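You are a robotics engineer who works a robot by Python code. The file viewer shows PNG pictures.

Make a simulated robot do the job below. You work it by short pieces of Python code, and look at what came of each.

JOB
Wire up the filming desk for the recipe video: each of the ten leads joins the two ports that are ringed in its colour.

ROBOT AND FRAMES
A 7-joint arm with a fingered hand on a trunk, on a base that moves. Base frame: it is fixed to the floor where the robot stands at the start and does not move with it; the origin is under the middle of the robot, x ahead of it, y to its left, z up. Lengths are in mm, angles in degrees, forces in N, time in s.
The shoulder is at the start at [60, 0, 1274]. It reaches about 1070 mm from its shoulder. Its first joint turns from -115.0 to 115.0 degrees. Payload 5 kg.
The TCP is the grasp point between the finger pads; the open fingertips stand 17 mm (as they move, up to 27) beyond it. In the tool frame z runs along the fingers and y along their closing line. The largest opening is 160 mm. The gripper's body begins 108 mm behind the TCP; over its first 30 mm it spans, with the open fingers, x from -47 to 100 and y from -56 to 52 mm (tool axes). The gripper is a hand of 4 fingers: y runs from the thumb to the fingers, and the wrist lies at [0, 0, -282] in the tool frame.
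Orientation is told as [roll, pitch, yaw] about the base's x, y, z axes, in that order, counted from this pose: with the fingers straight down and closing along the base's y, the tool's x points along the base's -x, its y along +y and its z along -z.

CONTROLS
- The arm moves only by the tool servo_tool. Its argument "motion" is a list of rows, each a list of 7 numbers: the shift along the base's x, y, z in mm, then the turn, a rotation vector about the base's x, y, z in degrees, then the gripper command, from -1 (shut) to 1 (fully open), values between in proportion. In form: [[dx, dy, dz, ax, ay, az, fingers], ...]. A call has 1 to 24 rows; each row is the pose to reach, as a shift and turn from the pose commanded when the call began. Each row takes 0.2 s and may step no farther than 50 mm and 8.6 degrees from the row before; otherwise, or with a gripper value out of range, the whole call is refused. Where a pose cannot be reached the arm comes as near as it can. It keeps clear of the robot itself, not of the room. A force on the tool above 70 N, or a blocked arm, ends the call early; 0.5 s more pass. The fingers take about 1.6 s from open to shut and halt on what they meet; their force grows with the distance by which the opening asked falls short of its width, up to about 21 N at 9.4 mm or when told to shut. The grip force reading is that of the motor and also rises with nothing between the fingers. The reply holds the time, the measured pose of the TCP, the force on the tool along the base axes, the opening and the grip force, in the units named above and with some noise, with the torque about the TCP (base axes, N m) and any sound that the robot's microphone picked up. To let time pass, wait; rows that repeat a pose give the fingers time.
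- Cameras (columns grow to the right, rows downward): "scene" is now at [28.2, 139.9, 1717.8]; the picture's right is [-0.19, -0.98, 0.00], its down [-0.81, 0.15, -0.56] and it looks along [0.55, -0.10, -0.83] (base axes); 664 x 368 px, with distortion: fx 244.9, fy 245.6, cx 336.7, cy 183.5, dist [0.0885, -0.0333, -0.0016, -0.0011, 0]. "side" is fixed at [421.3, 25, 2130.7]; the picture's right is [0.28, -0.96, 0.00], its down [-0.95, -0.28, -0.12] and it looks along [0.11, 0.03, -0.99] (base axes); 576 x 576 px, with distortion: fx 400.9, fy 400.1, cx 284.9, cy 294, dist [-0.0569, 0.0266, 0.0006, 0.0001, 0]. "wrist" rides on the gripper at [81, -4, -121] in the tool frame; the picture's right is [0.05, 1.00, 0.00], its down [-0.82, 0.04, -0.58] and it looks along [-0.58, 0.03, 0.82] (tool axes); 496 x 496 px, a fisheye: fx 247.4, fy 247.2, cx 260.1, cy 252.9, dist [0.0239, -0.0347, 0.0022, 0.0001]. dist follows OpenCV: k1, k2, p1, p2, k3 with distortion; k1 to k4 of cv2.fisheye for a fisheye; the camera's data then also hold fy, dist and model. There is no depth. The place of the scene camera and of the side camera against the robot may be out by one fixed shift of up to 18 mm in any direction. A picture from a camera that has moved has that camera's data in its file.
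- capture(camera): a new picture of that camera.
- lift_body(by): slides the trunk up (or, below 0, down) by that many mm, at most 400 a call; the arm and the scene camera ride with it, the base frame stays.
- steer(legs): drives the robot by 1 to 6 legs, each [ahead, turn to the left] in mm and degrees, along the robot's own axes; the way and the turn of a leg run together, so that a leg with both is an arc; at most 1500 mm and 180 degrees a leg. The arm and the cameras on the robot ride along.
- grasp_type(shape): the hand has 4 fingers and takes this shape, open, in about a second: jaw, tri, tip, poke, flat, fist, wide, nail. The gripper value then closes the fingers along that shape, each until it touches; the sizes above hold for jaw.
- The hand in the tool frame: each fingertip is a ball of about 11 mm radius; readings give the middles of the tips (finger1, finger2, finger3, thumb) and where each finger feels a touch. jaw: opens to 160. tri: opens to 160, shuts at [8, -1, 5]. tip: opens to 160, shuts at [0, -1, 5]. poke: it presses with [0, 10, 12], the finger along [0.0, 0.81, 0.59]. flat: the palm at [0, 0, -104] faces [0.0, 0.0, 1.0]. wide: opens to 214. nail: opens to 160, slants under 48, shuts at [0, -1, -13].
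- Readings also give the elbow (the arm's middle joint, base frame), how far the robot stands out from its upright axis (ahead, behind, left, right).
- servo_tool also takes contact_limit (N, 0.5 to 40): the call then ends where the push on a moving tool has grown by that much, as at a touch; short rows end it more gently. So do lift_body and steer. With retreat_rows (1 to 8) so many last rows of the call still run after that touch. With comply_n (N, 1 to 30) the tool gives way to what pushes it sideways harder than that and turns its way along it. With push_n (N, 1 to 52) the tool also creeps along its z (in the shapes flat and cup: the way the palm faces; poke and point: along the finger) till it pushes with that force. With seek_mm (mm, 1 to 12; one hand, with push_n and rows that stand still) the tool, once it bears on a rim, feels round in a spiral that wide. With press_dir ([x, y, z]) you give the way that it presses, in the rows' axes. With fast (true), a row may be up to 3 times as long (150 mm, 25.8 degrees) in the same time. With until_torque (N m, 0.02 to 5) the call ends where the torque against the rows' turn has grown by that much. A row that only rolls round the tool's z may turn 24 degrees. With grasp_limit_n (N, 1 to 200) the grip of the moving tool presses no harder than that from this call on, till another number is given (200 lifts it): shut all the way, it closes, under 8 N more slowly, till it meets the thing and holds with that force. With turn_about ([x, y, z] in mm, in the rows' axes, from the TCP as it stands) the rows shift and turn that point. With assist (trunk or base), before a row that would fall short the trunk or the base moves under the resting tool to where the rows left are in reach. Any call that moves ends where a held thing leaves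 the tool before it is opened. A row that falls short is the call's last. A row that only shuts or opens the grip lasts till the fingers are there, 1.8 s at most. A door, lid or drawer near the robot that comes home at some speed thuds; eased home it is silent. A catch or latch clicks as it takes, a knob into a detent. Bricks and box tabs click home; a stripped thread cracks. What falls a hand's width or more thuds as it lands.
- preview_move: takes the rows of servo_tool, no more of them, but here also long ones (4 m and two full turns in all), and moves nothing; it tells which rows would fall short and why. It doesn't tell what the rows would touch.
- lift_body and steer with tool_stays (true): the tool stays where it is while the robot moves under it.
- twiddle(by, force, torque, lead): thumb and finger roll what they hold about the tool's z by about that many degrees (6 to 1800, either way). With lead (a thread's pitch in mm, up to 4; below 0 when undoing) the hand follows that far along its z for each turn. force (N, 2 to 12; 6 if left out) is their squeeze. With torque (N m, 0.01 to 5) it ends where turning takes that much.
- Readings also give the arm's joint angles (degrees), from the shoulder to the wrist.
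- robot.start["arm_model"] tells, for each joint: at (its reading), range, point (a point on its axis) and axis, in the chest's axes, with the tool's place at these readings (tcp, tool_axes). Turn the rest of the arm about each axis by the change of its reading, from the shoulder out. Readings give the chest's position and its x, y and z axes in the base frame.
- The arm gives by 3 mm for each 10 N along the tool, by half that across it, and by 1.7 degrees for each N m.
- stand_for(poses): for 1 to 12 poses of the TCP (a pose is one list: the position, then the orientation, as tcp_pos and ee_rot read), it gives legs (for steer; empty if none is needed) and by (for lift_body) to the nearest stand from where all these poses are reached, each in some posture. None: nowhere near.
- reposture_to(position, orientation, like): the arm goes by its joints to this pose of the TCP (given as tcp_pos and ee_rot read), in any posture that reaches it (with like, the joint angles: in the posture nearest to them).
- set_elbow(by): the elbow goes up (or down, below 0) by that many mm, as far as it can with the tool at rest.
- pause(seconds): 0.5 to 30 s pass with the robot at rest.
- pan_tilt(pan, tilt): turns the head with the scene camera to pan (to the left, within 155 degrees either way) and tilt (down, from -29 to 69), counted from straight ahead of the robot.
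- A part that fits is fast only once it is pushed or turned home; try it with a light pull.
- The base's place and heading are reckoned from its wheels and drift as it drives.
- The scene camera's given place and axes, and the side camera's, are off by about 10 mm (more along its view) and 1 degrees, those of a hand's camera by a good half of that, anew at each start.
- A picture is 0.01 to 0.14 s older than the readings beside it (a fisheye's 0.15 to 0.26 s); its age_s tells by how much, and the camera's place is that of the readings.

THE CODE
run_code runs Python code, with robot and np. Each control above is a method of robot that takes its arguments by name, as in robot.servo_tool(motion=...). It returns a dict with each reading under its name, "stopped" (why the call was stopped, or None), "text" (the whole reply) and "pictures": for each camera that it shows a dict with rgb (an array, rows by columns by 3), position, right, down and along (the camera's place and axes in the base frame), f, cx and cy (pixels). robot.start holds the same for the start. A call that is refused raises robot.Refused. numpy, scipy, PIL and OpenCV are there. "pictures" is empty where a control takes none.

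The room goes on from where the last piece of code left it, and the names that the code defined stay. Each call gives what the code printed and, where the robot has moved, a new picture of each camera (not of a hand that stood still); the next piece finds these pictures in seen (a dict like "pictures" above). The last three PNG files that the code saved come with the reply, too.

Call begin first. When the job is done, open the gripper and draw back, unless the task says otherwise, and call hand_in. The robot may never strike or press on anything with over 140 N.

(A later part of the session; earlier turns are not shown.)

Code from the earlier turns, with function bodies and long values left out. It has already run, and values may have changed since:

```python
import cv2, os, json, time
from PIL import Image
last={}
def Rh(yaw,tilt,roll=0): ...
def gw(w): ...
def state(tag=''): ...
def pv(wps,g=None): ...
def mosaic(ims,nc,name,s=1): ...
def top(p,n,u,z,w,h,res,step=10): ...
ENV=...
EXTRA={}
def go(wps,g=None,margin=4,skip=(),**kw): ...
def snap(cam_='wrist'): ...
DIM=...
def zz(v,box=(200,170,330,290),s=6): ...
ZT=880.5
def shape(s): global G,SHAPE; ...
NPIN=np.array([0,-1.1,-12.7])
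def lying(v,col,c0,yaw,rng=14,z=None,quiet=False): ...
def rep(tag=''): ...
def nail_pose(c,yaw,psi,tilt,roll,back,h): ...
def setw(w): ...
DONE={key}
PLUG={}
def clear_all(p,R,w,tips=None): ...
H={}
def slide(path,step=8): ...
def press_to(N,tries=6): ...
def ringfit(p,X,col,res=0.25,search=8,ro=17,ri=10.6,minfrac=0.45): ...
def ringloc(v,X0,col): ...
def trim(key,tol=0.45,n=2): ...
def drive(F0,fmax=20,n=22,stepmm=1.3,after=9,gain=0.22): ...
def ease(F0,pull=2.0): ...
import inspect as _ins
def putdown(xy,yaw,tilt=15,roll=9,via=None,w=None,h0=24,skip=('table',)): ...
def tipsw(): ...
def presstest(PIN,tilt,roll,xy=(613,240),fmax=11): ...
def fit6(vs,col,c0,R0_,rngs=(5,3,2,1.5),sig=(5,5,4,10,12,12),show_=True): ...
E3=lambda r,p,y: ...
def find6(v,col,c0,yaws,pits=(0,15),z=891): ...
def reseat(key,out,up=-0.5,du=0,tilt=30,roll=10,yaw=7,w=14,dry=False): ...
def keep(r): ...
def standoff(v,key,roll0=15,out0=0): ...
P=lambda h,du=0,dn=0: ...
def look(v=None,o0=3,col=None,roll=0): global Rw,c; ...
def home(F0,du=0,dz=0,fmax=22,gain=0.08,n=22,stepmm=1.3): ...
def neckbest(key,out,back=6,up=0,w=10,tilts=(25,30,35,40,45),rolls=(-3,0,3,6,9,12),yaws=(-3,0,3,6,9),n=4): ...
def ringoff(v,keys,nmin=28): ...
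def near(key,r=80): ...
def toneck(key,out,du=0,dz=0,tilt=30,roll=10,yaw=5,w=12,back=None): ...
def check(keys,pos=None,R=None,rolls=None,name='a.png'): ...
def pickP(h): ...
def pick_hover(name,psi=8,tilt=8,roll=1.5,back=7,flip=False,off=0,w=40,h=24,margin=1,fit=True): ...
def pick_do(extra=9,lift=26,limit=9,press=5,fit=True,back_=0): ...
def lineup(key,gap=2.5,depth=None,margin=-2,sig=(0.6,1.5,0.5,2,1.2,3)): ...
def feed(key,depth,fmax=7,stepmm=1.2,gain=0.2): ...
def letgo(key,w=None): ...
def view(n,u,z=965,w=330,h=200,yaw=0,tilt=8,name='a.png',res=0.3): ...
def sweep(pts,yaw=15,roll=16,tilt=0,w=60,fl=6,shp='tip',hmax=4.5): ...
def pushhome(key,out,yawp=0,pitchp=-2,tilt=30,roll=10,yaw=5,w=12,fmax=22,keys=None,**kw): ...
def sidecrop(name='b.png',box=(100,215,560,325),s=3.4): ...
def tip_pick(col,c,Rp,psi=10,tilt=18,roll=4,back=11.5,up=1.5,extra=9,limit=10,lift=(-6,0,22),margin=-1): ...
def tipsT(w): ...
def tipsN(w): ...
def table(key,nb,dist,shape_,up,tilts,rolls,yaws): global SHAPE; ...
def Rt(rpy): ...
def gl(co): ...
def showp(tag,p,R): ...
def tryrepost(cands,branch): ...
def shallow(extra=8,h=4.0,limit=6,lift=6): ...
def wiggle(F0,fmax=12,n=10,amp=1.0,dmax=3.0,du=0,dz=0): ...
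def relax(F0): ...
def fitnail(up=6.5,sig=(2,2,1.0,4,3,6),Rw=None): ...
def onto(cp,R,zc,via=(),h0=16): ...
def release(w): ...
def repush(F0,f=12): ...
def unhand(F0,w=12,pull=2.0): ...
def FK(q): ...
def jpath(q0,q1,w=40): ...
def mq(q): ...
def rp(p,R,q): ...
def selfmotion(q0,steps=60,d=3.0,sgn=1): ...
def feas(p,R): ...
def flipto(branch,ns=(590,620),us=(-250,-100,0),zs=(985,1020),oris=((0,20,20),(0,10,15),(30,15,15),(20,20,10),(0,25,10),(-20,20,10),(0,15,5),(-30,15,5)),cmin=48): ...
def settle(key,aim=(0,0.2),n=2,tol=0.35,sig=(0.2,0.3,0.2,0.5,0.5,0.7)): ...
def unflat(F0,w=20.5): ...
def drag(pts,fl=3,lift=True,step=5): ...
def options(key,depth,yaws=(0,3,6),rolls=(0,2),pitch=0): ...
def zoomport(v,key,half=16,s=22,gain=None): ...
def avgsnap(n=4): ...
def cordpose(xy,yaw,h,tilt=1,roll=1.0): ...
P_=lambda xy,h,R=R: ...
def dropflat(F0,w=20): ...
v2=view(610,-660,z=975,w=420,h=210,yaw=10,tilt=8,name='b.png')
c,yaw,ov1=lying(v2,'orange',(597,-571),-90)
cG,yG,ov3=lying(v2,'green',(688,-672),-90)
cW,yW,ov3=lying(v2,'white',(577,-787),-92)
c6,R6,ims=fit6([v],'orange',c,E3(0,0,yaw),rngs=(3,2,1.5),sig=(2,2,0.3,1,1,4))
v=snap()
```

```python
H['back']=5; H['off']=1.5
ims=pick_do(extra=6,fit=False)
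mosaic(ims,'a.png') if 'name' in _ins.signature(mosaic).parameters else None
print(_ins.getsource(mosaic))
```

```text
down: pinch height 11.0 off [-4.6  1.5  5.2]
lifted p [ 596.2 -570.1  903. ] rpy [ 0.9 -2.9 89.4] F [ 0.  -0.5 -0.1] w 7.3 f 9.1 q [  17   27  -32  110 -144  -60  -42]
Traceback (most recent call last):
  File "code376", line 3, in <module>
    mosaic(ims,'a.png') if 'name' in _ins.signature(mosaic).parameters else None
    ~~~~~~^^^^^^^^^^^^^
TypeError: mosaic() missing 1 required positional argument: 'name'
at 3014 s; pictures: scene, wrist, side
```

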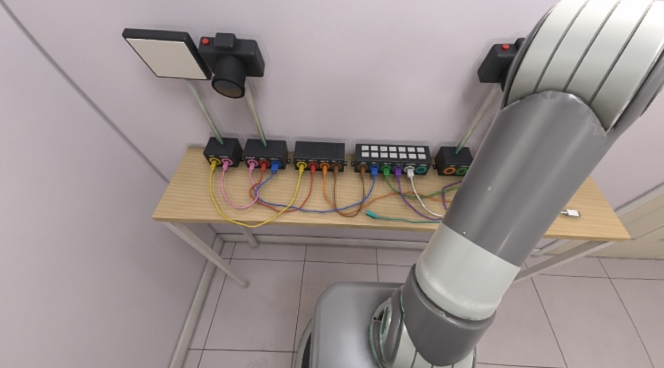

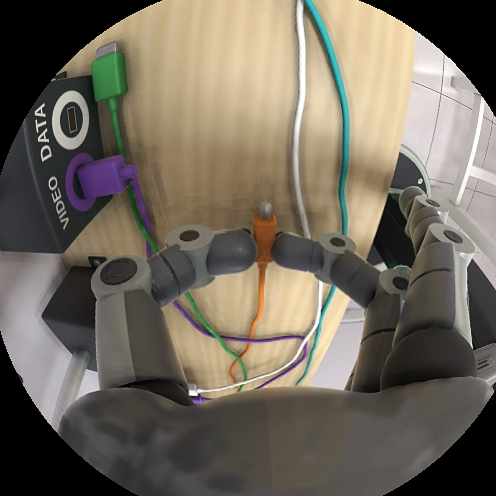

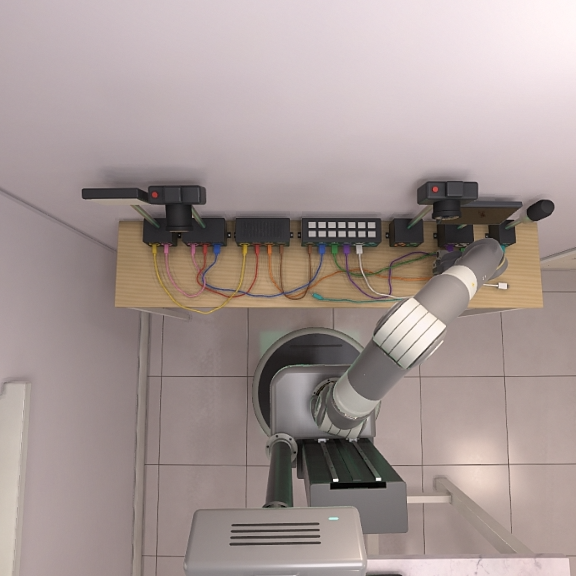

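```python
for y in (150,160,170):
    R=Rh(y,3,1); p=np.array([618,-575,ZT+11.1+0])-R@NPIN
    print(y,clear_all(p,R,20))
    print(pv([((596,-570,910),Rh(120,3,1)),(p+[0,0,20],R),(p,R)]))
```

```text
150 {('f1', 'table'): -15.6, ('f3', 'table'): -8.4, ('th', 'table'): -0.2, ('f2', 'table'): -0.1}
(11, 'every row is in reach')
160 {('f1', 'table'): -15.6, ('f3', 'table'): -8.4, ('th', 'table'): -0.2, ('f2', 'table'): -0.1}
(12, 'every row is in reach')
170 {('f1', 'table'): -15.6, ('f3', 'table'): -8.4, ('th', 'table'): -0.2, ('f2', 'table'): -0.1, ('cam', 'mon'): 10.1}
(13, 'every row is in reach')
at 3014 s; pictures: scene, wrist, side
```

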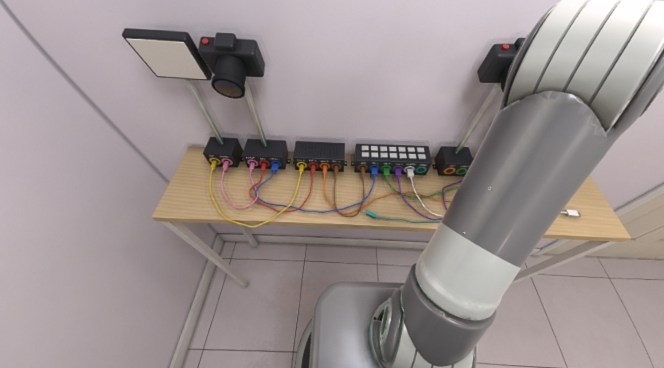

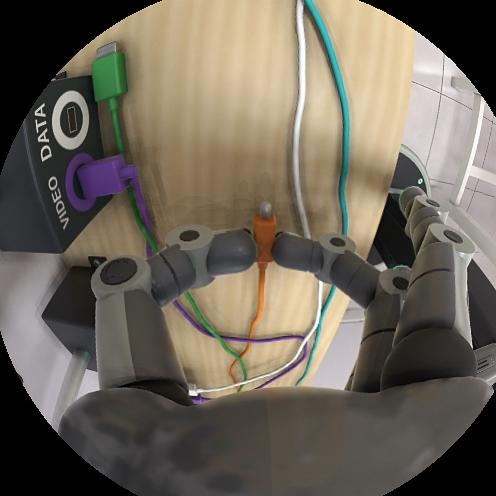

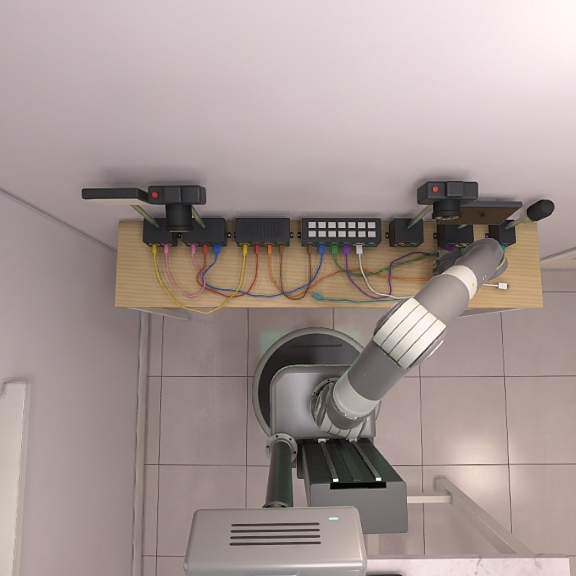

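```python
via=[cordpose((600,-563),120,26,3,1)]
v=putdown((616,-555),157,tilt=3,roll=1,via=via,w=22)
Image.fromarray(top(v,600,-570,886,330,200,0.3,20)).save('b.png')
```

```text
f1 at [30.7, 95.3, 11.4] rel [ 0.2 -1.8  7.3] world [ 607.  -655.5  880.7]
   f2 at [0.2, 5.5, -12.6] rel [ 0.2 -8.  -1.4] world [ 615.2 -560.6  903.1]
   th at [0.3, -6.9, -12.7] rel [ 0.3 10.3  1.2] world [ 620.1 -549.2  902.7]
pinch height 22.5
down p [ 616.  -555.3  915.4] rpy [  0.9  -3.3 157.2] F [ 0.2 -0.2 -0.2] w 22.6 f 0.0 q [  16   26  -28  108 -151  -61 -100]
at 3025 s; pictures: scene, wrist, side, b.png
```

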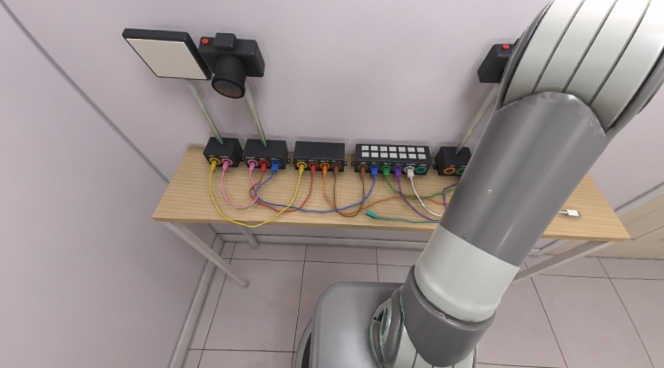

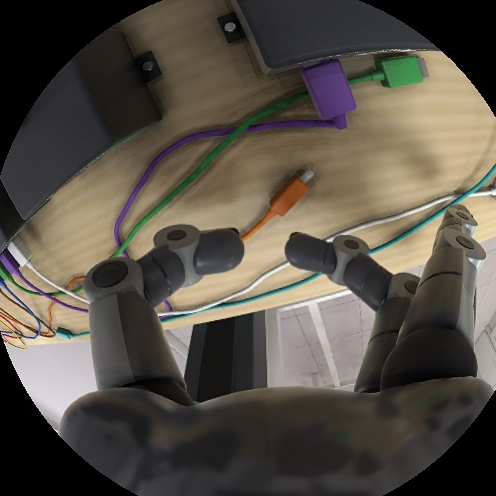

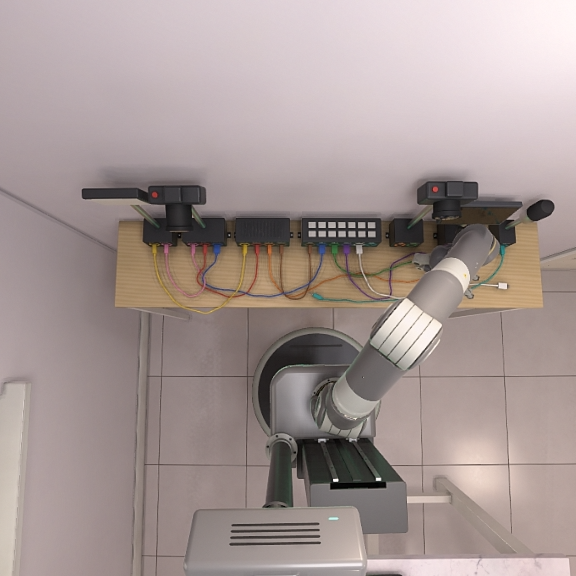

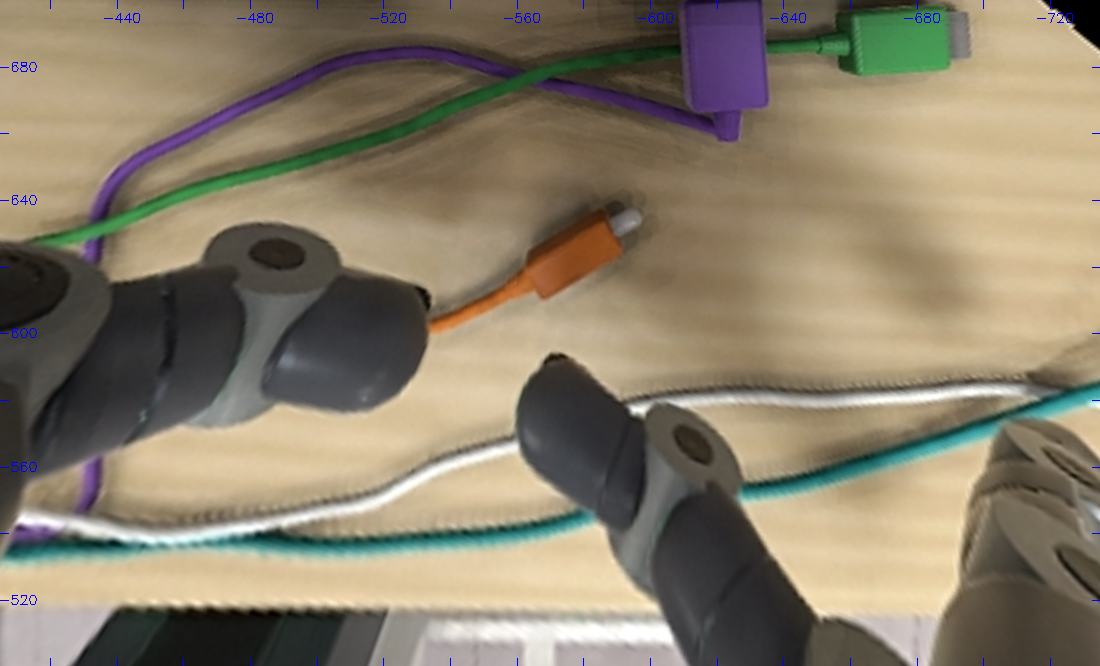

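```python
import linecache,re
ks=sorted([k for k in linecache.cache if str(k).startswith('code')],key=lambda s:int(re.sub(r'\D','',s) or 0))
print(len(ks))
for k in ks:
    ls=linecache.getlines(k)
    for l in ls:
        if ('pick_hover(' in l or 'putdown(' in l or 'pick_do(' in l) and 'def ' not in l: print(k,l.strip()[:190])
```

```text
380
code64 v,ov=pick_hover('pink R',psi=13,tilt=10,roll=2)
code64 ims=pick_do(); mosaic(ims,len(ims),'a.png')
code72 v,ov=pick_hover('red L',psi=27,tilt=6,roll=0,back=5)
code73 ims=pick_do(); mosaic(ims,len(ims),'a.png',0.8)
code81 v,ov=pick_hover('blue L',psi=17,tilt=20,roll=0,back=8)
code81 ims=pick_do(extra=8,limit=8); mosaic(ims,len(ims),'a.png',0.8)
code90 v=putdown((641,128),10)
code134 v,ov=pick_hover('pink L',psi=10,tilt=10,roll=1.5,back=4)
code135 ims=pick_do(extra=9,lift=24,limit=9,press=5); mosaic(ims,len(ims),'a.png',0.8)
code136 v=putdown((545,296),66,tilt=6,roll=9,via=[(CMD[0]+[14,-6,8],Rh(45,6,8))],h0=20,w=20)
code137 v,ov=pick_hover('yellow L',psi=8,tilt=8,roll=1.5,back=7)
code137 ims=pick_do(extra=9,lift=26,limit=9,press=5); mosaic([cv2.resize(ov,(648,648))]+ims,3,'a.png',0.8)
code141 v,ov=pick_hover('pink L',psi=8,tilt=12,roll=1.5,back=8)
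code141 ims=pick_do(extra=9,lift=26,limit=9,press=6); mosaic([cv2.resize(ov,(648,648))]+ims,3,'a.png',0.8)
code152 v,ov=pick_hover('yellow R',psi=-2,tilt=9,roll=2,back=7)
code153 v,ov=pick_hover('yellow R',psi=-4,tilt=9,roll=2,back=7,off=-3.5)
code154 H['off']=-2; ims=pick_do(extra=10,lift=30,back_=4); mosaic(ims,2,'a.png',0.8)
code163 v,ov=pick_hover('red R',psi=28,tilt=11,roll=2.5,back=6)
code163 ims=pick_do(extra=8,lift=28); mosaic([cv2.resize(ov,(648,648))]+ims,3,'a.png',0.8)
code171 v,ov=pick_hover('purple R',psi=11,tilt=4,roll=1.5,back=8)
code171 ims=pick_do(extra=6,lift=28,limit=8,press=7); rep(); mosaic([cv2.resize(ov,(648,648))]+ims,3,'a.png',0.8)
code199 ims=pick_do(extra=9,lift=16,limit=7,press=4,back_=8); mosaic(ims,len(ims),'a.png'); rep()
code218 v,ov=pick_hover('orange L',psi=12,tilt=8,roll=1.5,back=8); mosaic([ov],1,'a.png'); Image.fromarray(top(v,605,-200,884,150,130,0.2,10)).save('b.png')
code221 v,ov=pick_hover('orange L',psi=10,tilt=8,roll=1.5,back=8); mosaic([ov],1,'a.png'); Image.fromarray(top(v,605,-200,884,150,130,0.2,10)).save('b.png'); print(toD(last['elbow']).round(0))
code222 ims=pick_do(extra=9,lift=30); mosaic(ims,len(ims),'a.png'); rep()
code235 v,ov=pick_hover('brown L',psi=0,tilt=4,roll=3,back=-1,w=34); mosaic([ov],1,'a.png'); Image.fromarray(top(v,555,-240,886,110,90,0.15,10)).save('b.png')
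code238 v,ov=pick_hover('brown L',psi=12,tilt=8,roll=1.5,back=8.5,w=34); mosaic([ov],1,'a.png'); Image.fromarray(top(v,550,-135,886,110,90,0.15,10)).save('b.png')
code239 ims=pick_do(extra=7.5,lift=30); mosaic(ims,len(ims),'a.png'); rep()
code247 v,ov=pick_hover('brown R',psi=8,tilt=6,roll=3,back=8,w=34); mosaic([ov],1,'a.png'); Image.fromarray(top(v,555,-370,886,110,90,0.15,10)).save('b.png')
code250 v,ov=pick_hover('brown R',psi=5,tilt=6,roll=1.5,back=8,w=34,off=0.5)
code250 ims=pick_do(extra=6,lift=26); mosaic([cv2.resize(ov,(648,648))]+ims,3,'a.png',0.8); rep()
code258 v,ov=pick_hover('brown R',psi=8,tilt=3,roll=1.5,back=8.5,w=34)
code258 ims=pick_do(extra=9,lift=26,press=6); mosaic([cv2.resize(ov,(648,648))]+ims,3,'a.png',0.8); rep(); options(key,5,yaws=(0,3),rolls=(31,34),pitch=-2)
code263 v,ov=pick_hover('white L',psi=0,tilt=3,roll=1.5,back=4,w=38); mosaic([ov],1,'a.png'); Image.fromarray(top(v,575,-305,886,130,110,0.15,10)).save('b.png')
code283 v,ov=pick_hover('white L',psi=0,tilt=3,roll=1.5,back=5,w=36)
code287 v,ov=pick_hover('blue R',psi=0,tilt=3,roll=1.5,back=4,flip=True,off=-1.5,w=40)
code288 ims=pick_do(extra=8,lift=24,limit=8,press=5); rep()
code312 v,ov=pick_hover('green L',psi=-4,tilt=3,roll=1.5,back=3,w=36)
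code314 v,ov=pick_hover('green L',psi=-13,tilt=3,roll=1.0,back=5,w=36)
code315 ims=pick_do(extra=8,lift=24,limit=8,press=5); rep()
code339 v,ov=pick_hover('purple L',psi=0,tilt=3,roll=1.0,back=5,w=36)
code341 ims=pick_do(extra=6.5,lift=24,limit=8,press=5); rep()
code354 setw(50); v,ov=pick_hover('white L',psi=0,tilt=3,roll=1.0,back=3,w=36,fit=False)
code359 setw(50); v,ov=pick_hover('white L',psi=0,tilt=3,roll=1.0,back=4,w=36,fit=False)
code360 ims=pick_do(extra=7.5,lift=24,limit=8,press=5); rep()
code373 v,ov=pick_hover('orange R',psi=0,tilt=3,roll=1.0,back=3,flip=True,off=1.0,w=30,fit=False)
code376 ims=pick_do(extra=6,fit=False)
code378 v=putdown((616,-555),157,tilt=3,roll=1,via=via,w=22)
at 3025 s; pictures: none, as the robot has not moved
```

```python
print(np.array(last['fingertips']).round(1), NPIN)
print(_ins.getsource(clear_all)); 
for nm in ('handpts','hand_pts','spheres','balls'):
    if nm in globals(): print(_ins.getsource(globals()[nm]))
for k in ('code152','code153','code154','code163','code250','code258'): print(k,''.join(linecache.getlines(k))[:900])
```

```text
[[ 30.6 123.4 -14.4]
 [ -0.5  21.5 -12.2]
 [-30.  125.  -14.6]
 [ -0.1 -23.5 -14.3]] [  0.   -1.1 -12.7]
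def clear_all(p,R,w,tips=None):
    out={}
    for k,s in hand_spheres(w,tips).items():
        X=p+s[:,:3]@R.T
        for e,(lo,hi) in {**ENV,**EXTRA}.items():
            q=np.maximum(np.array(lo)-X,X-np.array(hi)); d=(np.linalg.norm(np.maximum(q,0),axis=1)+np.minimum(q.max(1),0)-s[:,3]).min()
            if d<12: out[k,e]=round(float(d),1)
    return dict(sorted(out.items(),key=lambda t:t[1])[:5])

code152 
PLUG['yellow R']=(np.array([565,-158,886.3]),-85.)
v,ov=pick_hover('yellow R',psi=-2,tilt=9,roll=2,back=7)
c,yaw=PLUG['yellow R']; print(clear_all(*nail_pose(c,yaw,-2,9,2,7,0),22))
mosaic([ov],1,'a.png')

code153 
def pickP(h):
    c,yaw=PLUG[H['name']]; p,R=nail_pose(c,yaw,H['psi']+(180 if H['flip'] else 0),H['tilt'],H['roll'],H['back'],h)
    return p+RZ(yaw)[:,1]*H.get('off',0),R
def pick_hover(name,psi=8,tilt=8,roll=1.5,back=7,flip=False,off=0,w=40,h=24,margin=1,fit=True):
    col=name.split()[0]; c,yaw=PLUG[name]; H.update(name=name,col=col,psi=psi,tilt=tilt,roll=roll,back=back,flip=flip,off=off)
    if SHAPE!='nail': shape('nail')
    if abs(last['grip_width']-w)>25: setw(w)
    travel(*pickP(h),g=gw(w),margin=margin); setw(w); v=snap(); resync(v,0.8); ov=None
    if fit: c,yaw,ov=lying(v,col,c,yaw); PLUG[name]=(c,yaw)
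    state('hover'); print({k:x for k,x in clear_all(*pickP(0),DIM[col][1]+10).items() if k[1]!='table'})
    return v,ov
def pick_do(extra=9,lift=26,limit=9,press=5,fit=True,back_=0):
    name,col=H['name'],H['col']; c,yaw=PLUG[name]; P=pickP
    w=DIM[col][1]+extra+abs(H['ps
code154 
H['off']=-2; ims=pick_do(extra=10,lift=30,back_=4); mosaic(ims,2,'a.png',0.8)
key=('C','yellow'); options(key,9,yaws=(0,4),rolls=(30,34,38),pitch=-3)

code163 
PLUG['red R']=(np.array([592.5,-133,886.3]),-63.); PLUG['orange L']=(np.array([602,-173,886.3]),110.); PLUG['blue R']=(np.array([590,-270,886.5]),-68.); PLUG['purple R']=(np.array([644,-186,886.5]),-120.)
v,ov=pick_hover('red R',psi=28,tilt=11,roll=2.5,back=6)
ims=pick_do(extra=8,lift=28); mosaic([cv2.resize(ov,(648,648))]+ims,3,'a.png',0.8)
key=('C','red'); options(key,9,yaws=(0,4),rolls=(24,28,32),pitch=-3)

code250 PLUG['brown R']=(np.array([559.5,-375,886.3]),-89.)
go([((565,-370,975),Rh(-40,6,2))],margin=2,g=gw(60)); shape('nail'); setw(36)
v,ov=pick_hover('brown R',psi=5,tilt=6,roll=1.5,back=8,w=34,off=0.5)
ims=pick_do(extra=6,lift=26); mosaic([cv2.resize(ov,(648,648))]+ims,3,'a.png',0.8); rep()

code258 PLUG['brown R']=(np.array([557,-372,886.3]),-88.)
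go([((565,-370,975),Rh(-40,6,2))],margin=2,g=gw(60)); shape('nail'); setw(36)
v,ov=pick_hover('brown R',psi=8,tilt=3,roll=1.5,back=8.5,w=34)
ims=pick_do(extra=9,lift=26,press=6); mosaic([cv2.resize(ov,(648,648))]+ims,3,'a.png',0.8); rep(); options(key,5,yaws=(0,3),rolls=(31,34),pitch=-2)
at 3025 s; pictures: none, as the robot has not moved
```

```python
go([((600,-560,965),Rh(90,3,8))],margin=2,g=gw(60))
v0,v1=sweep([(641,-555),(622,-566),(613,-573)],yaw=88,roll=12,tilt=3,w=60)
v=snap(); 
Image.fromarray(top(v,600,-570,886,200,160,0.2,10)).save('b.png')
```

```text
thumb down at 2.6
   th at [7.7, -47.9, 18.2] rel [ 7.4 -6.3 15.1] world [ 641.7 -561.7  880. ]
swept p [ 570.6 -571.8  909. ] rpy [11.7 -3.1 88. ] F [-0.6 -0.3 -0. ] w 60.1 f 0.0 q [   8   33  -43  105 -142  -72  -36]
at 3041 s; pictures: scene, wrist, side, b.png
```

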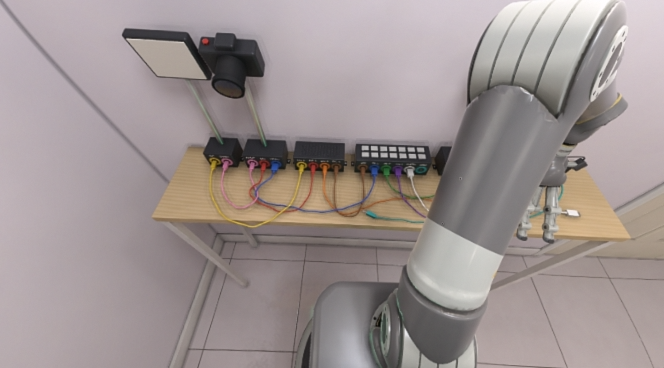

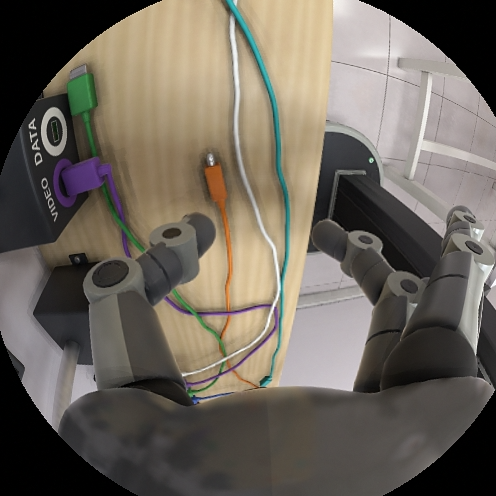

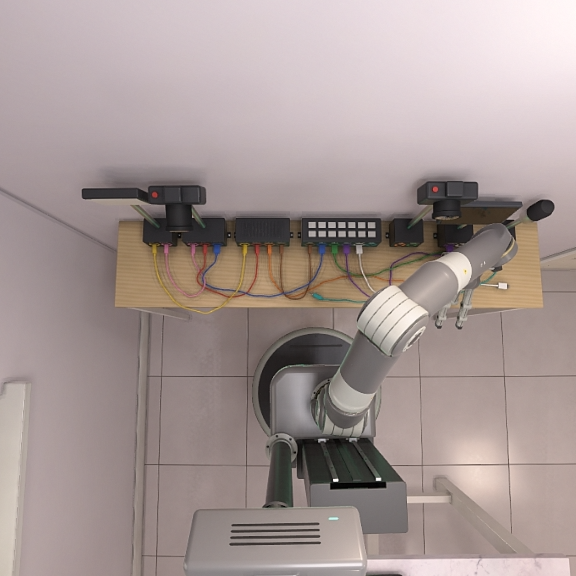

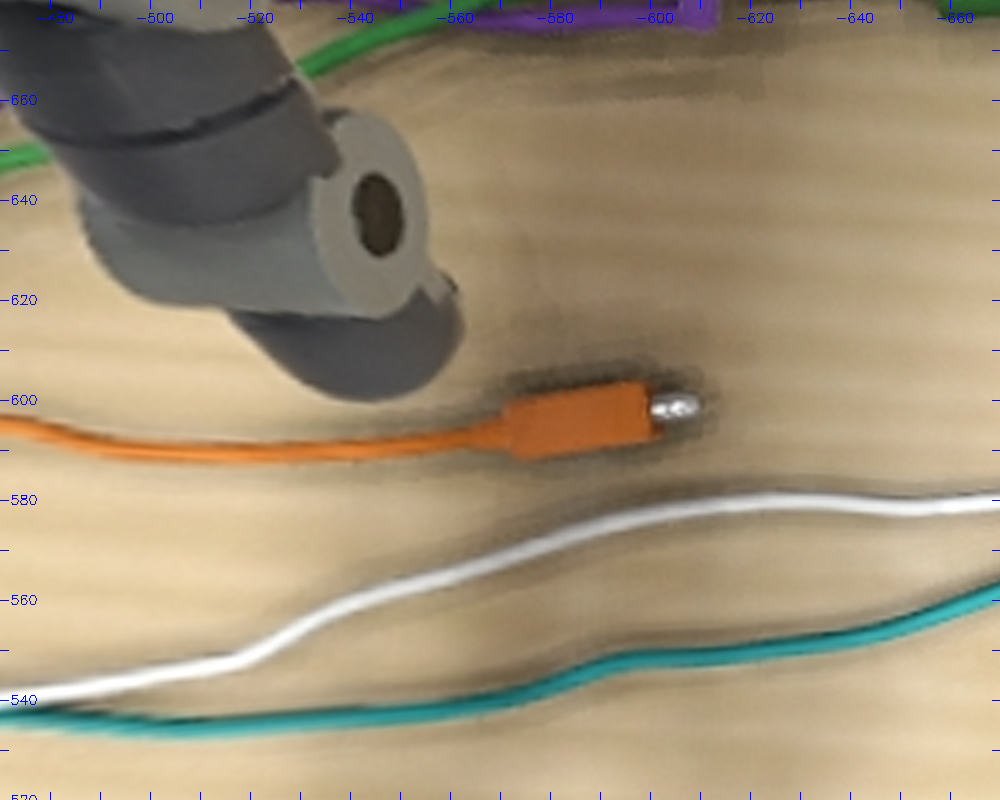

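```python
v=snap(); c,yaw,ov=lying(v,'orange',(596,-586),-82); PLUG['orange R']=(c,yaw); print(ENV,EXTRA)
for psi in (16,20,24,28):
    p,R=nail_pose(c,yaw,psi,3,2.5,8,0); print(psi,clear_all(p,R,22),feas(p,R), (p+R@np.array([30,124,-14.5])).round(0),(p+R@np.array([-30,124,-14.5])).round(0))
v0,v1=sweep([(600,-640),(566,-636),(558,-610),(556,-575)],yaw=88,roll=12,tilt=3,w=60)
v=snap(); 
Image.fromarray(top(v,600,-600,886,260,180,0.25,10)).save('b.png')
```

```text
orange lying at [ 595.6 -584.4  886.4] yaw -81.7 cover 0.8 n 39 med 0.17
{'table': ([513, -912, 855], [810, 436, 880.5]), 'wall': ([815, -1200, 0], [900, 700, 2500]), 'wallL': ([-500, 590, 0], [900, 700, 2500]), 'A': ([707.688, 243, 880], [800, 333, 946]), 'B': ([706.666, 84, 880], [800, 212, 946]), 'C': ([705.3593000000001, -114, 880], [800, 52, 946]), 'D': ([703.59635, -393, 880], [800, -152, 950]), 'E': ([702.10715, -521, 880], [800, -432, 946]), 'F': ([700.96835, -677, 880], [800, -588, 946]), 'G': ([699.8733500000001, -808, 880], [800, -757, 946]), 'poleA': ([738, 275, 880], [755, 293, 1200]), 'poleB': ([738, 137, 880], [755, 155, 1200]), 'poleE': ([736, -486, 880], [753, -468, 1200]), 'poleG': ([736, -791, 880], [753, -773, 1020]), 'cam1': ([730, 85, 1190], [790, 210, 1290]), 'cam2': ([728, -538, 1195], [790, -417, 1290]), 'light': ([738, 215, 1170], [790, 350, 1300]), 'mon': ([737, -728, 1003], [775, -535, 1125]), 'mic': ([724, -803, 1010], [770, -758, 1143]), 'lens1': ([662, 112, 1175], [735, 182, 1262]), 'lens2': ([687, -510, 1192], [735, -441, 1262]), 'poleF': ([736, -641, 880], [753, -623, 1020])} {'pGteal': ([np.float64(672.2382), np.float64(-788.15), np.float64(903.7)], [np.float64(700.2382), np.float64(-776.4499999999999), np.float64(915.7)]), 'rGteal': ([np.float64(665.2382), np.float64(-785.5999999999999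), np.float64(906.4000000000001)], [np.float64(672.2382), np.float64(-779.0), np.float64(913.0)]), 'pBpink': ([679, 177.8, 902], [707, 193.8, 917.6]), 'rBpink': ([np.float64(671.94194), np.float64(182.5), np.float64(906.4000000000001)], [np.float64(678.94194), np.float64(189.10000000000002), np.float64(913.0)]), 'pBblue': ([np.float64(678.39079), np.float64(101.3), np.float64(903.7)], [np.float64(706.39079), np.float64(119.3), np.float64(915.7)]), 'rBblue': ([np.float64(671.39079), np.float64(107.0), np.float64(906.4000000000001)], [np.float64(678.39079), np.float64(113.6), np.float64(913.0)]), 'pBred': ([679, 140, 902], [707, 156, 917.6]), 'rBred': ([np.float64(671.666), np.float64(144.7), np.float64(906.4000000000001)], [np.float64(678.666), np.float64(151.3), np.float64(913.0)]), 'pAyellow': ([np.float64(679.8267000000001), np.float64(301.15), np.float64(903.7)], [np.float64(707.8267000000001), np.float64(312.85), np.float64(915.7)]), 'rAyellow': ([np.float64(672.8267000000001), np.float64(303.7), np.float64(906.4000000000001)], [np.float64(679.8267000000001), np.float64(310.3), np.float64(913.0)]), 'pApink': ([np.float64(679.5493), np.float64(263.4), np.float64(903.7)], [np.float64(707.5493), np.float64(274.6), np.float64(915.7)]), 'rApink': ([np.float64(672.5493), np.float64(265.7), np.float64(906.4000000000001)], [np.float64(679.5493), np.float64(272.3), np.float64(913.0)]), 'pCyellow': ([np.float64(677.7754), np.float64(20.15), np.float64(903.7)], [np.float64(705.7754), np.float64(31.85), np.float64(915.7)]), 'rCyellow': ([np.float64(670.7754), np.float64(22.7), np.float64(906.4000000000001)], [np.float64(677.7754), np.float64(29.3), np.float64(913.0)]), 'pCred': ([np.float64(677.498), np.float64(-17.85), np.float64(903.7)], [np.float64(705.498), np.float64(-6.15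), np.float64(915.7)]), 'rCred': ([np.float64(670.498), np.float64(-15.3), np.float64(906.4000000000001)], [np.float64(677.498), np.float64(-8.7), np.float64(913.0)]), 'pFpurple': ([np.float64(673.1070500000001), np.float64(-622.5), np.float64(903.7)], [np.float64(701.1070500000001), np.float64(-604.5), np.float64(915.7)]), 'rFpurple': ([np.float64(666.1070500000001), np.float64(-616.8), np.float64(906.4000000000001)], [np.float64(673.1070500000001), np.float64(-610.2), np.float64(913.0)]), 'pCorange': ([np.float64(677.2206), np.float64(-55.85), np.float64(903.7)], [np.float64(705.2206), np.float64(-44.15), np.float64(915.7)]), 'rCorange': ([np.float64(670.2206), np.float64(-53.3), np.float64(906.4000000000001)], [np.float64(677.2206), np.float64(-46.7), np.float64(913.0)]), 'pCbrown': ([np.float64(676.9432), np.float64(-93.85), np.float64(903.7)], [np.float64(704.9432), np.float64(-82.15), np.float64(915.7)]), 'rCbrown': ([np.float64(669.9432), np.float64(-91.3), np.float64(906.4000000000001)], [np.float64(676.9432), np.float64(-84.7), np.float64(913.0)]), 'pDbrown': ([np.float64(676.28985), np.float64(-183.35), np.float64(904.1)], [np.float64(704.28985), np.float64(-171.65), np.float64(916.1)]), 'rDbrown': ([np.float64(669.28985), np.float64(-180.8), np.float64(906.8000000000001)], [np.float64(676.28985), np.float64(-174.2), np.float64(913.4)]), 'pDblue': ([np.float64(676.013545), np.float64(-224.35), np.float64(904.1)], [np.float64(704.013545), np.float64(-206.35), np.float64(916.1)]), 'rDblue': ([np.float64(669.013545), np.float64(-218.65), np.float64(906.8000000000001)], [np.float64(676.013545), np.float64(-212.04999999999998), np.float64(913.4)]), 'pDgreen': ([np.float64(675.73724), np.float64(-262.2), np.float64(904.1)], [np.float64(703.73724), np.float64(-244.2),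 np.float64(916.1)]), 'rDgreen': ([np.float64(668.73724), np.float64(-256.5), np.float64(906.8000000000001)], [np.float64(675.73724), np.float64(-249.89999999999998), np.float64(913.4)]), 'pDpurple': ([np.float64(675.4609350000001), np.float64(-300.05), np.float64(904.1)], [np.float64(703.4609350000001), np.float64(-282.05), np.float64(916.1)]), 'rDpurple': ([np.float64(668.4609350000001), np.float64(-294.35), np.float64(906.8000000000001)], [np.float64(675.4609350000001), np.float64(-287.75), np.float64(913.4)]), 'pDwhite': ([np.float64(675.18463), np.float64(-338.2), np.float64(904.1)], [np.float64(703.18463), np.float64(-319.59999999999997), np.float64(916.1)]), 'rDwhite': ([np.float64(668.18463), np.float64(-332.2), np.float64(906.8000000000001)], [np.float64(675.18463), np.float64(-325.59999999999997), np.float64(913.4)])}
16 {('th', 'table'): -18.7, ('f2', 'table'): -16.6, ('f1', 'E'): -7.8, ('f1', 'table'): 6.8, ('f3', 'table'): 9.9} {1: np.float64(31.393358571120416), -1: np.float64(14.134236204353044)} [ 696. -497.  897.] [ 720. -552.  900.]
20 {('th', 'table'): -18.7, ('f2', 'table'): -16.6, ('f1', 'E'): -2.1, ('f1', 'table'): 6.8, ('f3', 'table'): 9.9} {1: np.float64(31.457581461027928), -1: np.float64(14.568056478364753)} [ 690. -491.  897.] [ 718. -543.  900.]
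24 {('th', 'table'): -18.7, ('f2', 'table'): -16.6, ('f3', 'E'): 0.9, ('f1', 'E'): 4.2, ('f1', 'table'): 6.8} {1: np.float64(31.537979629883125), -1: np.float64(15.058079185160977)} [ 684. -484.  897.] [ 716. -535.  900.]
28 {('th', 'table'): -18.7, ('f2', 'table'): -16.6, ('f3', 'E'): -7.8, ('f1', 'table'): 6.8, ('f3', 'table'): 9.9} {1: np.float64(31.632968789583572), -1: np.float64(15.420135477167008)} [ 677. -478.  897.] [ 713. -526.  900.]
thumb down at 2.3
   th at [7.8, -48.3, 17.9] rel [ 7.7 -5.7 14.5] world [ 603.3 -649.   878.1]
swept p [ 513.8 -572.9  909.6] rpy [12.4 -3.  87.5] F [ 0.5  0.1 -0.3] w 60.4 f 0.0 q [   7   30  -48  113 -145  -69  -41]
at 3056 s; pictures: scene, wrist, side, b.png
```

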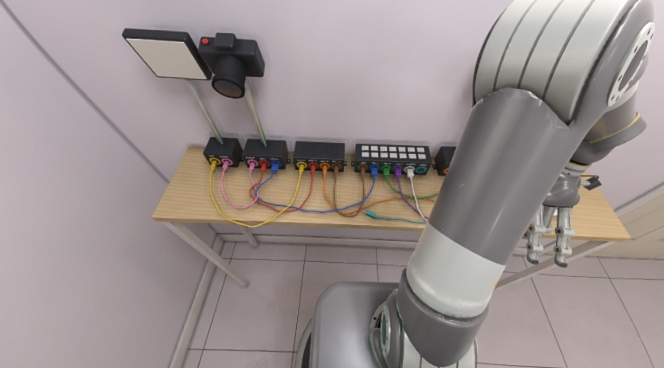

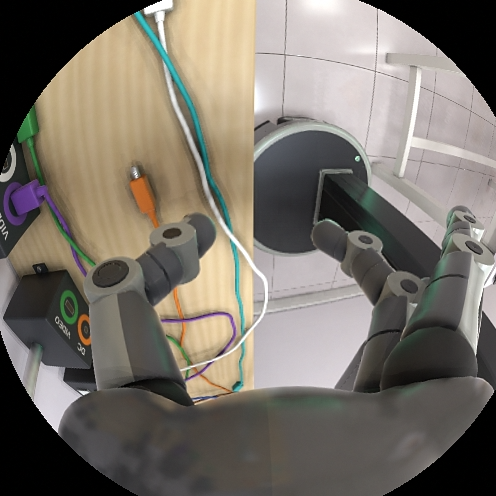

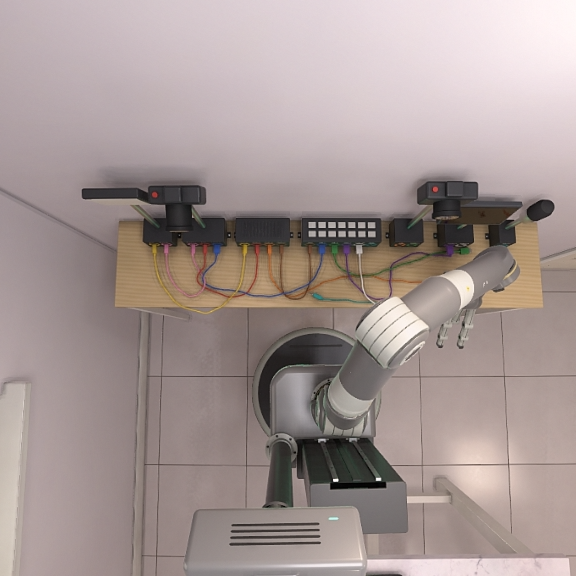

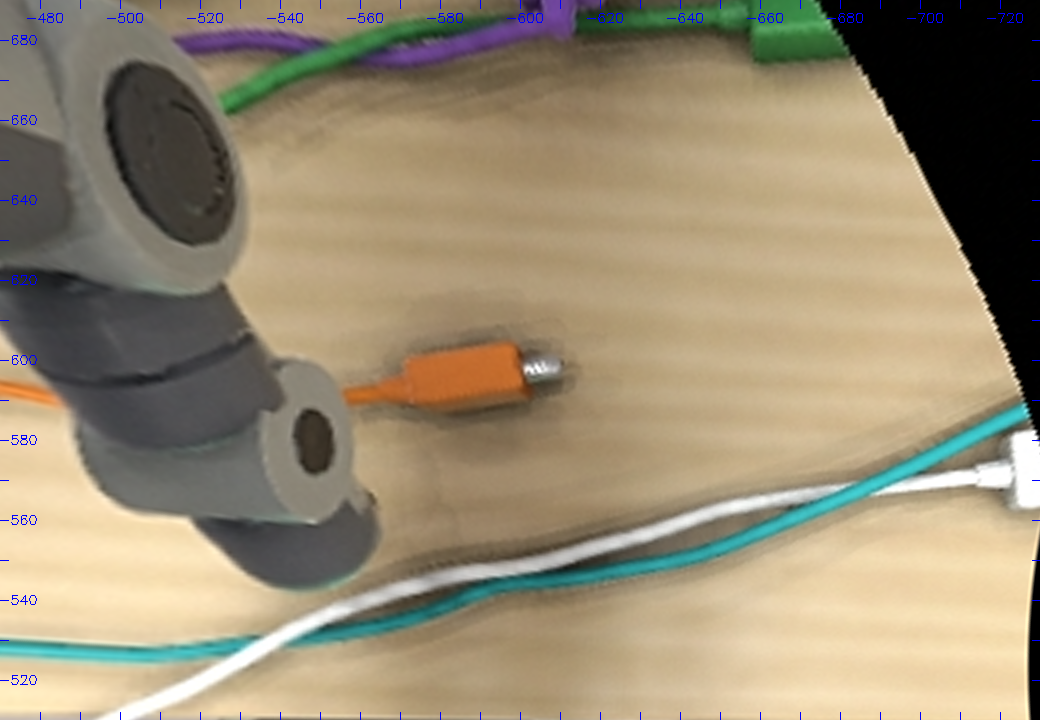

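```python
v0,v1=sweep([(622,-580),(597,-581)],yaw=88,roll=12,tilt=3,w=60)
v=snap(); c,yaw,ov=lying(v,'orange',(581,-586),-85); PLUG['orange R']=(c+[0,-1.5,0],yaw)
Image.fromarray(top(v,600,-600,886,260,180,0.25,10)).save('b.png')
for psi in (12,16,20,24):
    p,R=nail_pose(c,yaw,psi,3,2.5,8,0); print(psi,{k:x for k,x in clear_all(p,R,22).items() if k[1]!='table'},feas(p,R), (p+R@np.array([30,124,-14.5])).round(0),(p+R@np.array([-30,124,-14.5])).round(0))
```

```text
thumb down at 3.5
   th at [7.6, -47.9, 18.1] rel [ 7.5 -5.3 14.7] world [ 623.4 -587.6  880.7]
swept p [ 555.6 -578.3  907.6] rpy [11.9 -3.1 88.1] F [0.1 0.3 0.1] w 60.2 f 0.1 q [   7   34  -46  106 -141  -72  -39]
orange lying at [ 578.  -583.8  886.4] yaw -88.2 cover 0.77 n 38 med 0.27
12 {('f1', 'E'): -2.2, ('f3', 'F'): 2.2} {1: np.float64(29.009054941939894), -1: np.float64(12.155734785967127)} [ 692. -517.  897.] [ 706. -575.  900.]
16 {('f1', 'E'): 0.8} {1: np.float64(29.03465509424717), -1: np.float64(12.621134018906218)} [ 687. -509.  897.] [ 706. -566.  900.]
20 {('f1', 'E'): 5.6} {1: np.float64(29.079296565564903), -1: np.float64(13.107664025550804)} [ 682. -501.  897.] [ 705. -557.  900.]
24 {('f1', 'E'): 11.0} {1: np.float64(29.13780990109393), -1: np.float64(13.54017924475582)} [ 677. -494.  897.] [ 703. -548.  900.]
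at 3066 s; pictures: scene, wrist, side, b.png
```

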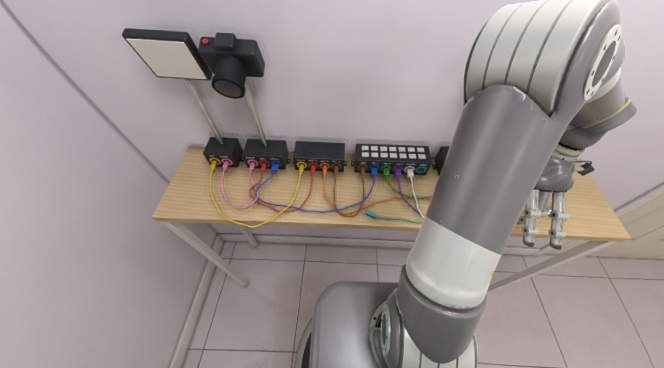

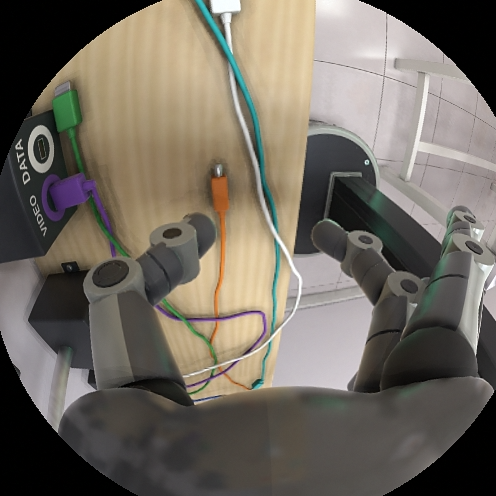

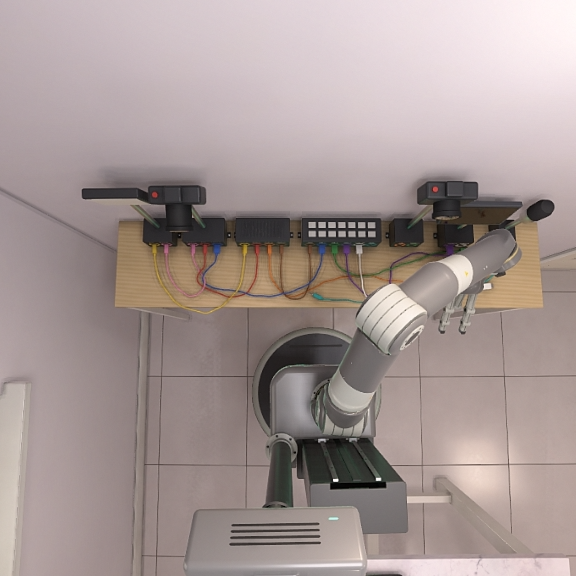

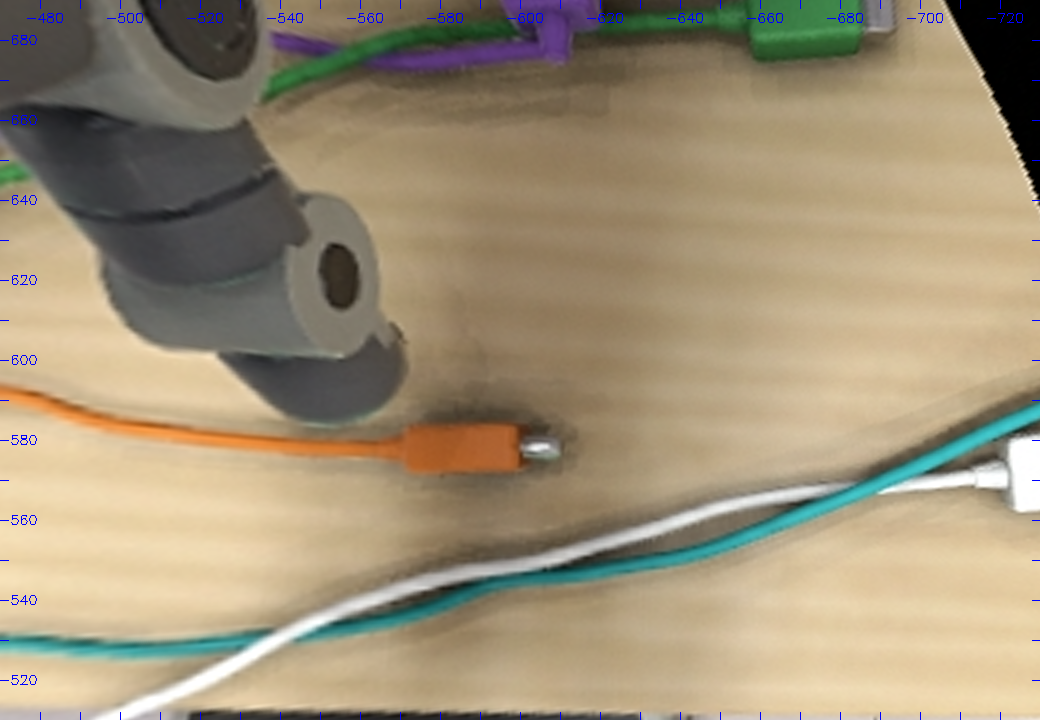

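```python
wps=[((570,-580,985),Rh(88,3,8)),((580,-580,985),Rh(10,3,5)),((578,-580,985),Rh(-66,3,2.5))]
print(pv(wps))
go(wps,margin=2,g=gw(60)); state()
shape('nail'); setw(36)
v,ov=pick_hover('orange R',psi=21,tilt=4,roll=2.5,back=8,w=34)
Image.fromarray(top(v,600,-570,886,260,200,0.25,10)).save('b.png'); mosaic([ov],1,'a.png')
```

```text
(24, 'every row is in reach')
 p [ 577.9 -578.2  984.2] rpy [  2.9  -3.  -66.4] F [ 0.6 -0.2 -0.4] w 60.5 f 0.1 q [ -16   34  -79  113 -118  -74   98]
orange lying at [ 578.9 -586.1  886.4] yaw -89.7 cover 0.74 n 47 med 0.52
hover p [ 579.4 -576.7  903.4] rpy [  2.9  -3.8 -67.2] F [ 0.2 -0.2 -0.5] w 33.6 f 0.1 q [ -11   40  -71  118 -112  -64   89]
{('f1', 'E'): 3.9}
at 3078 s; pictures: scene, wrist, side, b.png, a.png
```

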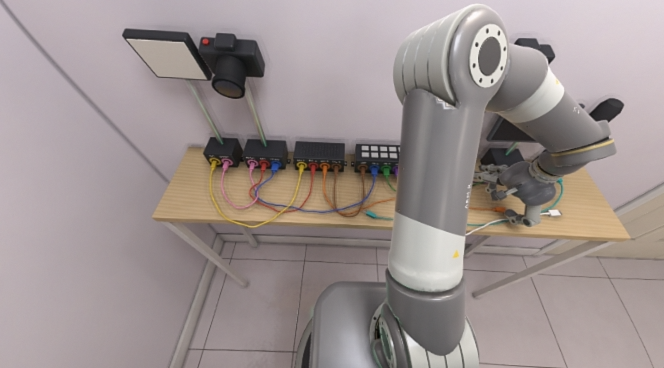

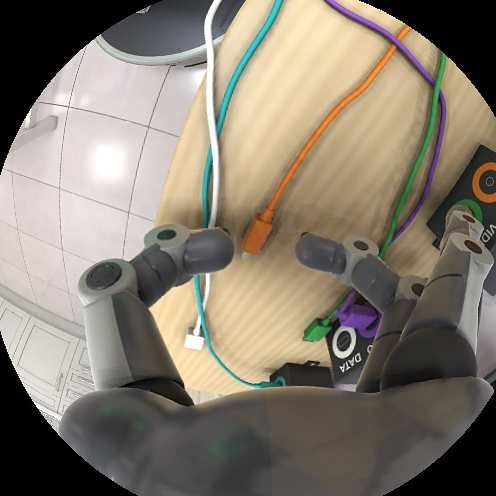

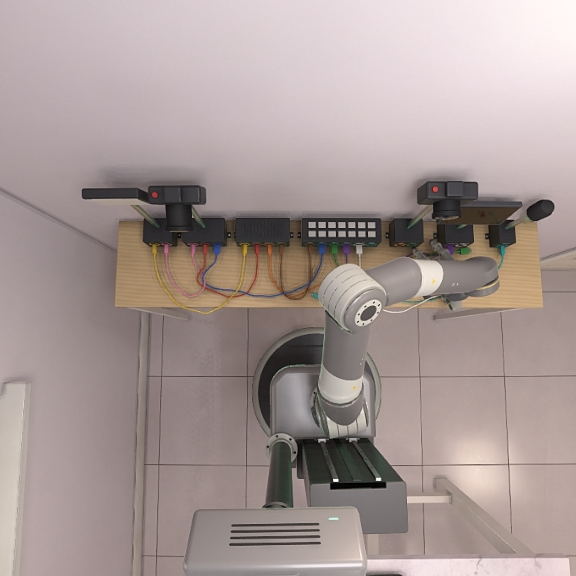

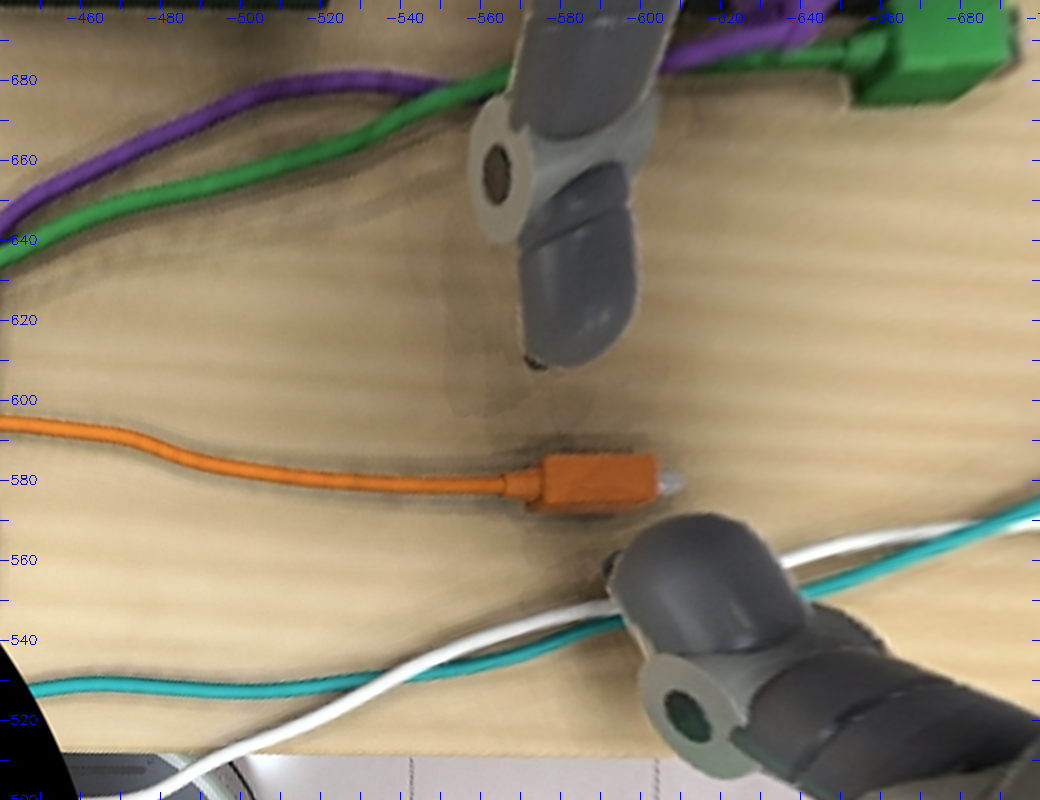

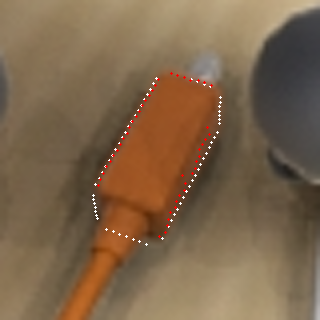

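```python
PLUG['orange R']=(np.array([579.0,-587.3,886.35]),-89.3); H.update(psi=22,back=6.2,roll=2.0)
print({k:x for k,x in clear_all(*pickP(0),22).items() if k[1]!='table'})
ims=pick_do(extra=6,lift=28,press=5.5); mosaic(ims,len(ims),'a.png'); rep()
key=('E','orange'); options(key,5,yaws=(0,3),rolls=(31,34),pitch=-2)
```

```text
{('f1', 'E'): 5.5}
down: pinch height 12.1 off [-7.3 -0.   6.3]
lifted p [ 581.1 -580.5  906.1] rpy [  1.8  -4.1 -67.3] F [ 0.3  0.1 -0.2] w 7.0 f 9.5 q [ -11   40  -71  117 -113  -64   90]
orange held: d [-0.2  0.7 -0.6  4.4  2.2 -5.2] n 49 6 med 0.26 rpy [  3.1   2.2 -77.5] pinch [-6.  -0.6  6.3]
skew 10.5
 p [ 581.1 -580.5  906.1] rpy [  1.8  -4.1 -67.3] F [ 0.3  0.1 -0.2] w 7.0 f 9.5 q [ -11   40  -71  117 -113  -64   90]
   tips [[29.7, 95.0, 4.0], [-0.6, 12.8, -12.0], [-30.0, 96.9, 4.7], [0.5, -18.2, -14.1]]
   f2 at [1.5, 5.5, -10.8] rel [ 2.1 -7.3  1.2] world [ 585.  -576.4  916.9]
   th at [-1.9, -7.7, -10.6] rel [-2.4 10.5  3.5] world [ 574.2 -584.6  916.6]
roll 31 yaw 0 [ 29. -12.   6.] {('f3', 'D'): 3.1, ('th', 'E'): 4.6, ('th', 'table'): 8.2}
roll 31 yaw 3 [ 29. -12.   9.] {('th', 'E'): 1.6, ('f3', 'D'): 7.9, ('th', 'table'): 8.2}
roll 34 yaw 0 [ 32. -13.   5.] {('th', 'E'): 4.5, ('f3', 'D'): 4.7, ('th', 'table'): 6.1}
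roll 34 yaw 3 [ 32. -13.   8.] {('th', 'E'): 1.5, ('th', 'table'): 6.1, ('f3', 'D'): 9.1}
at 3088 s; pictures: scene, wrist, side, a.png
```

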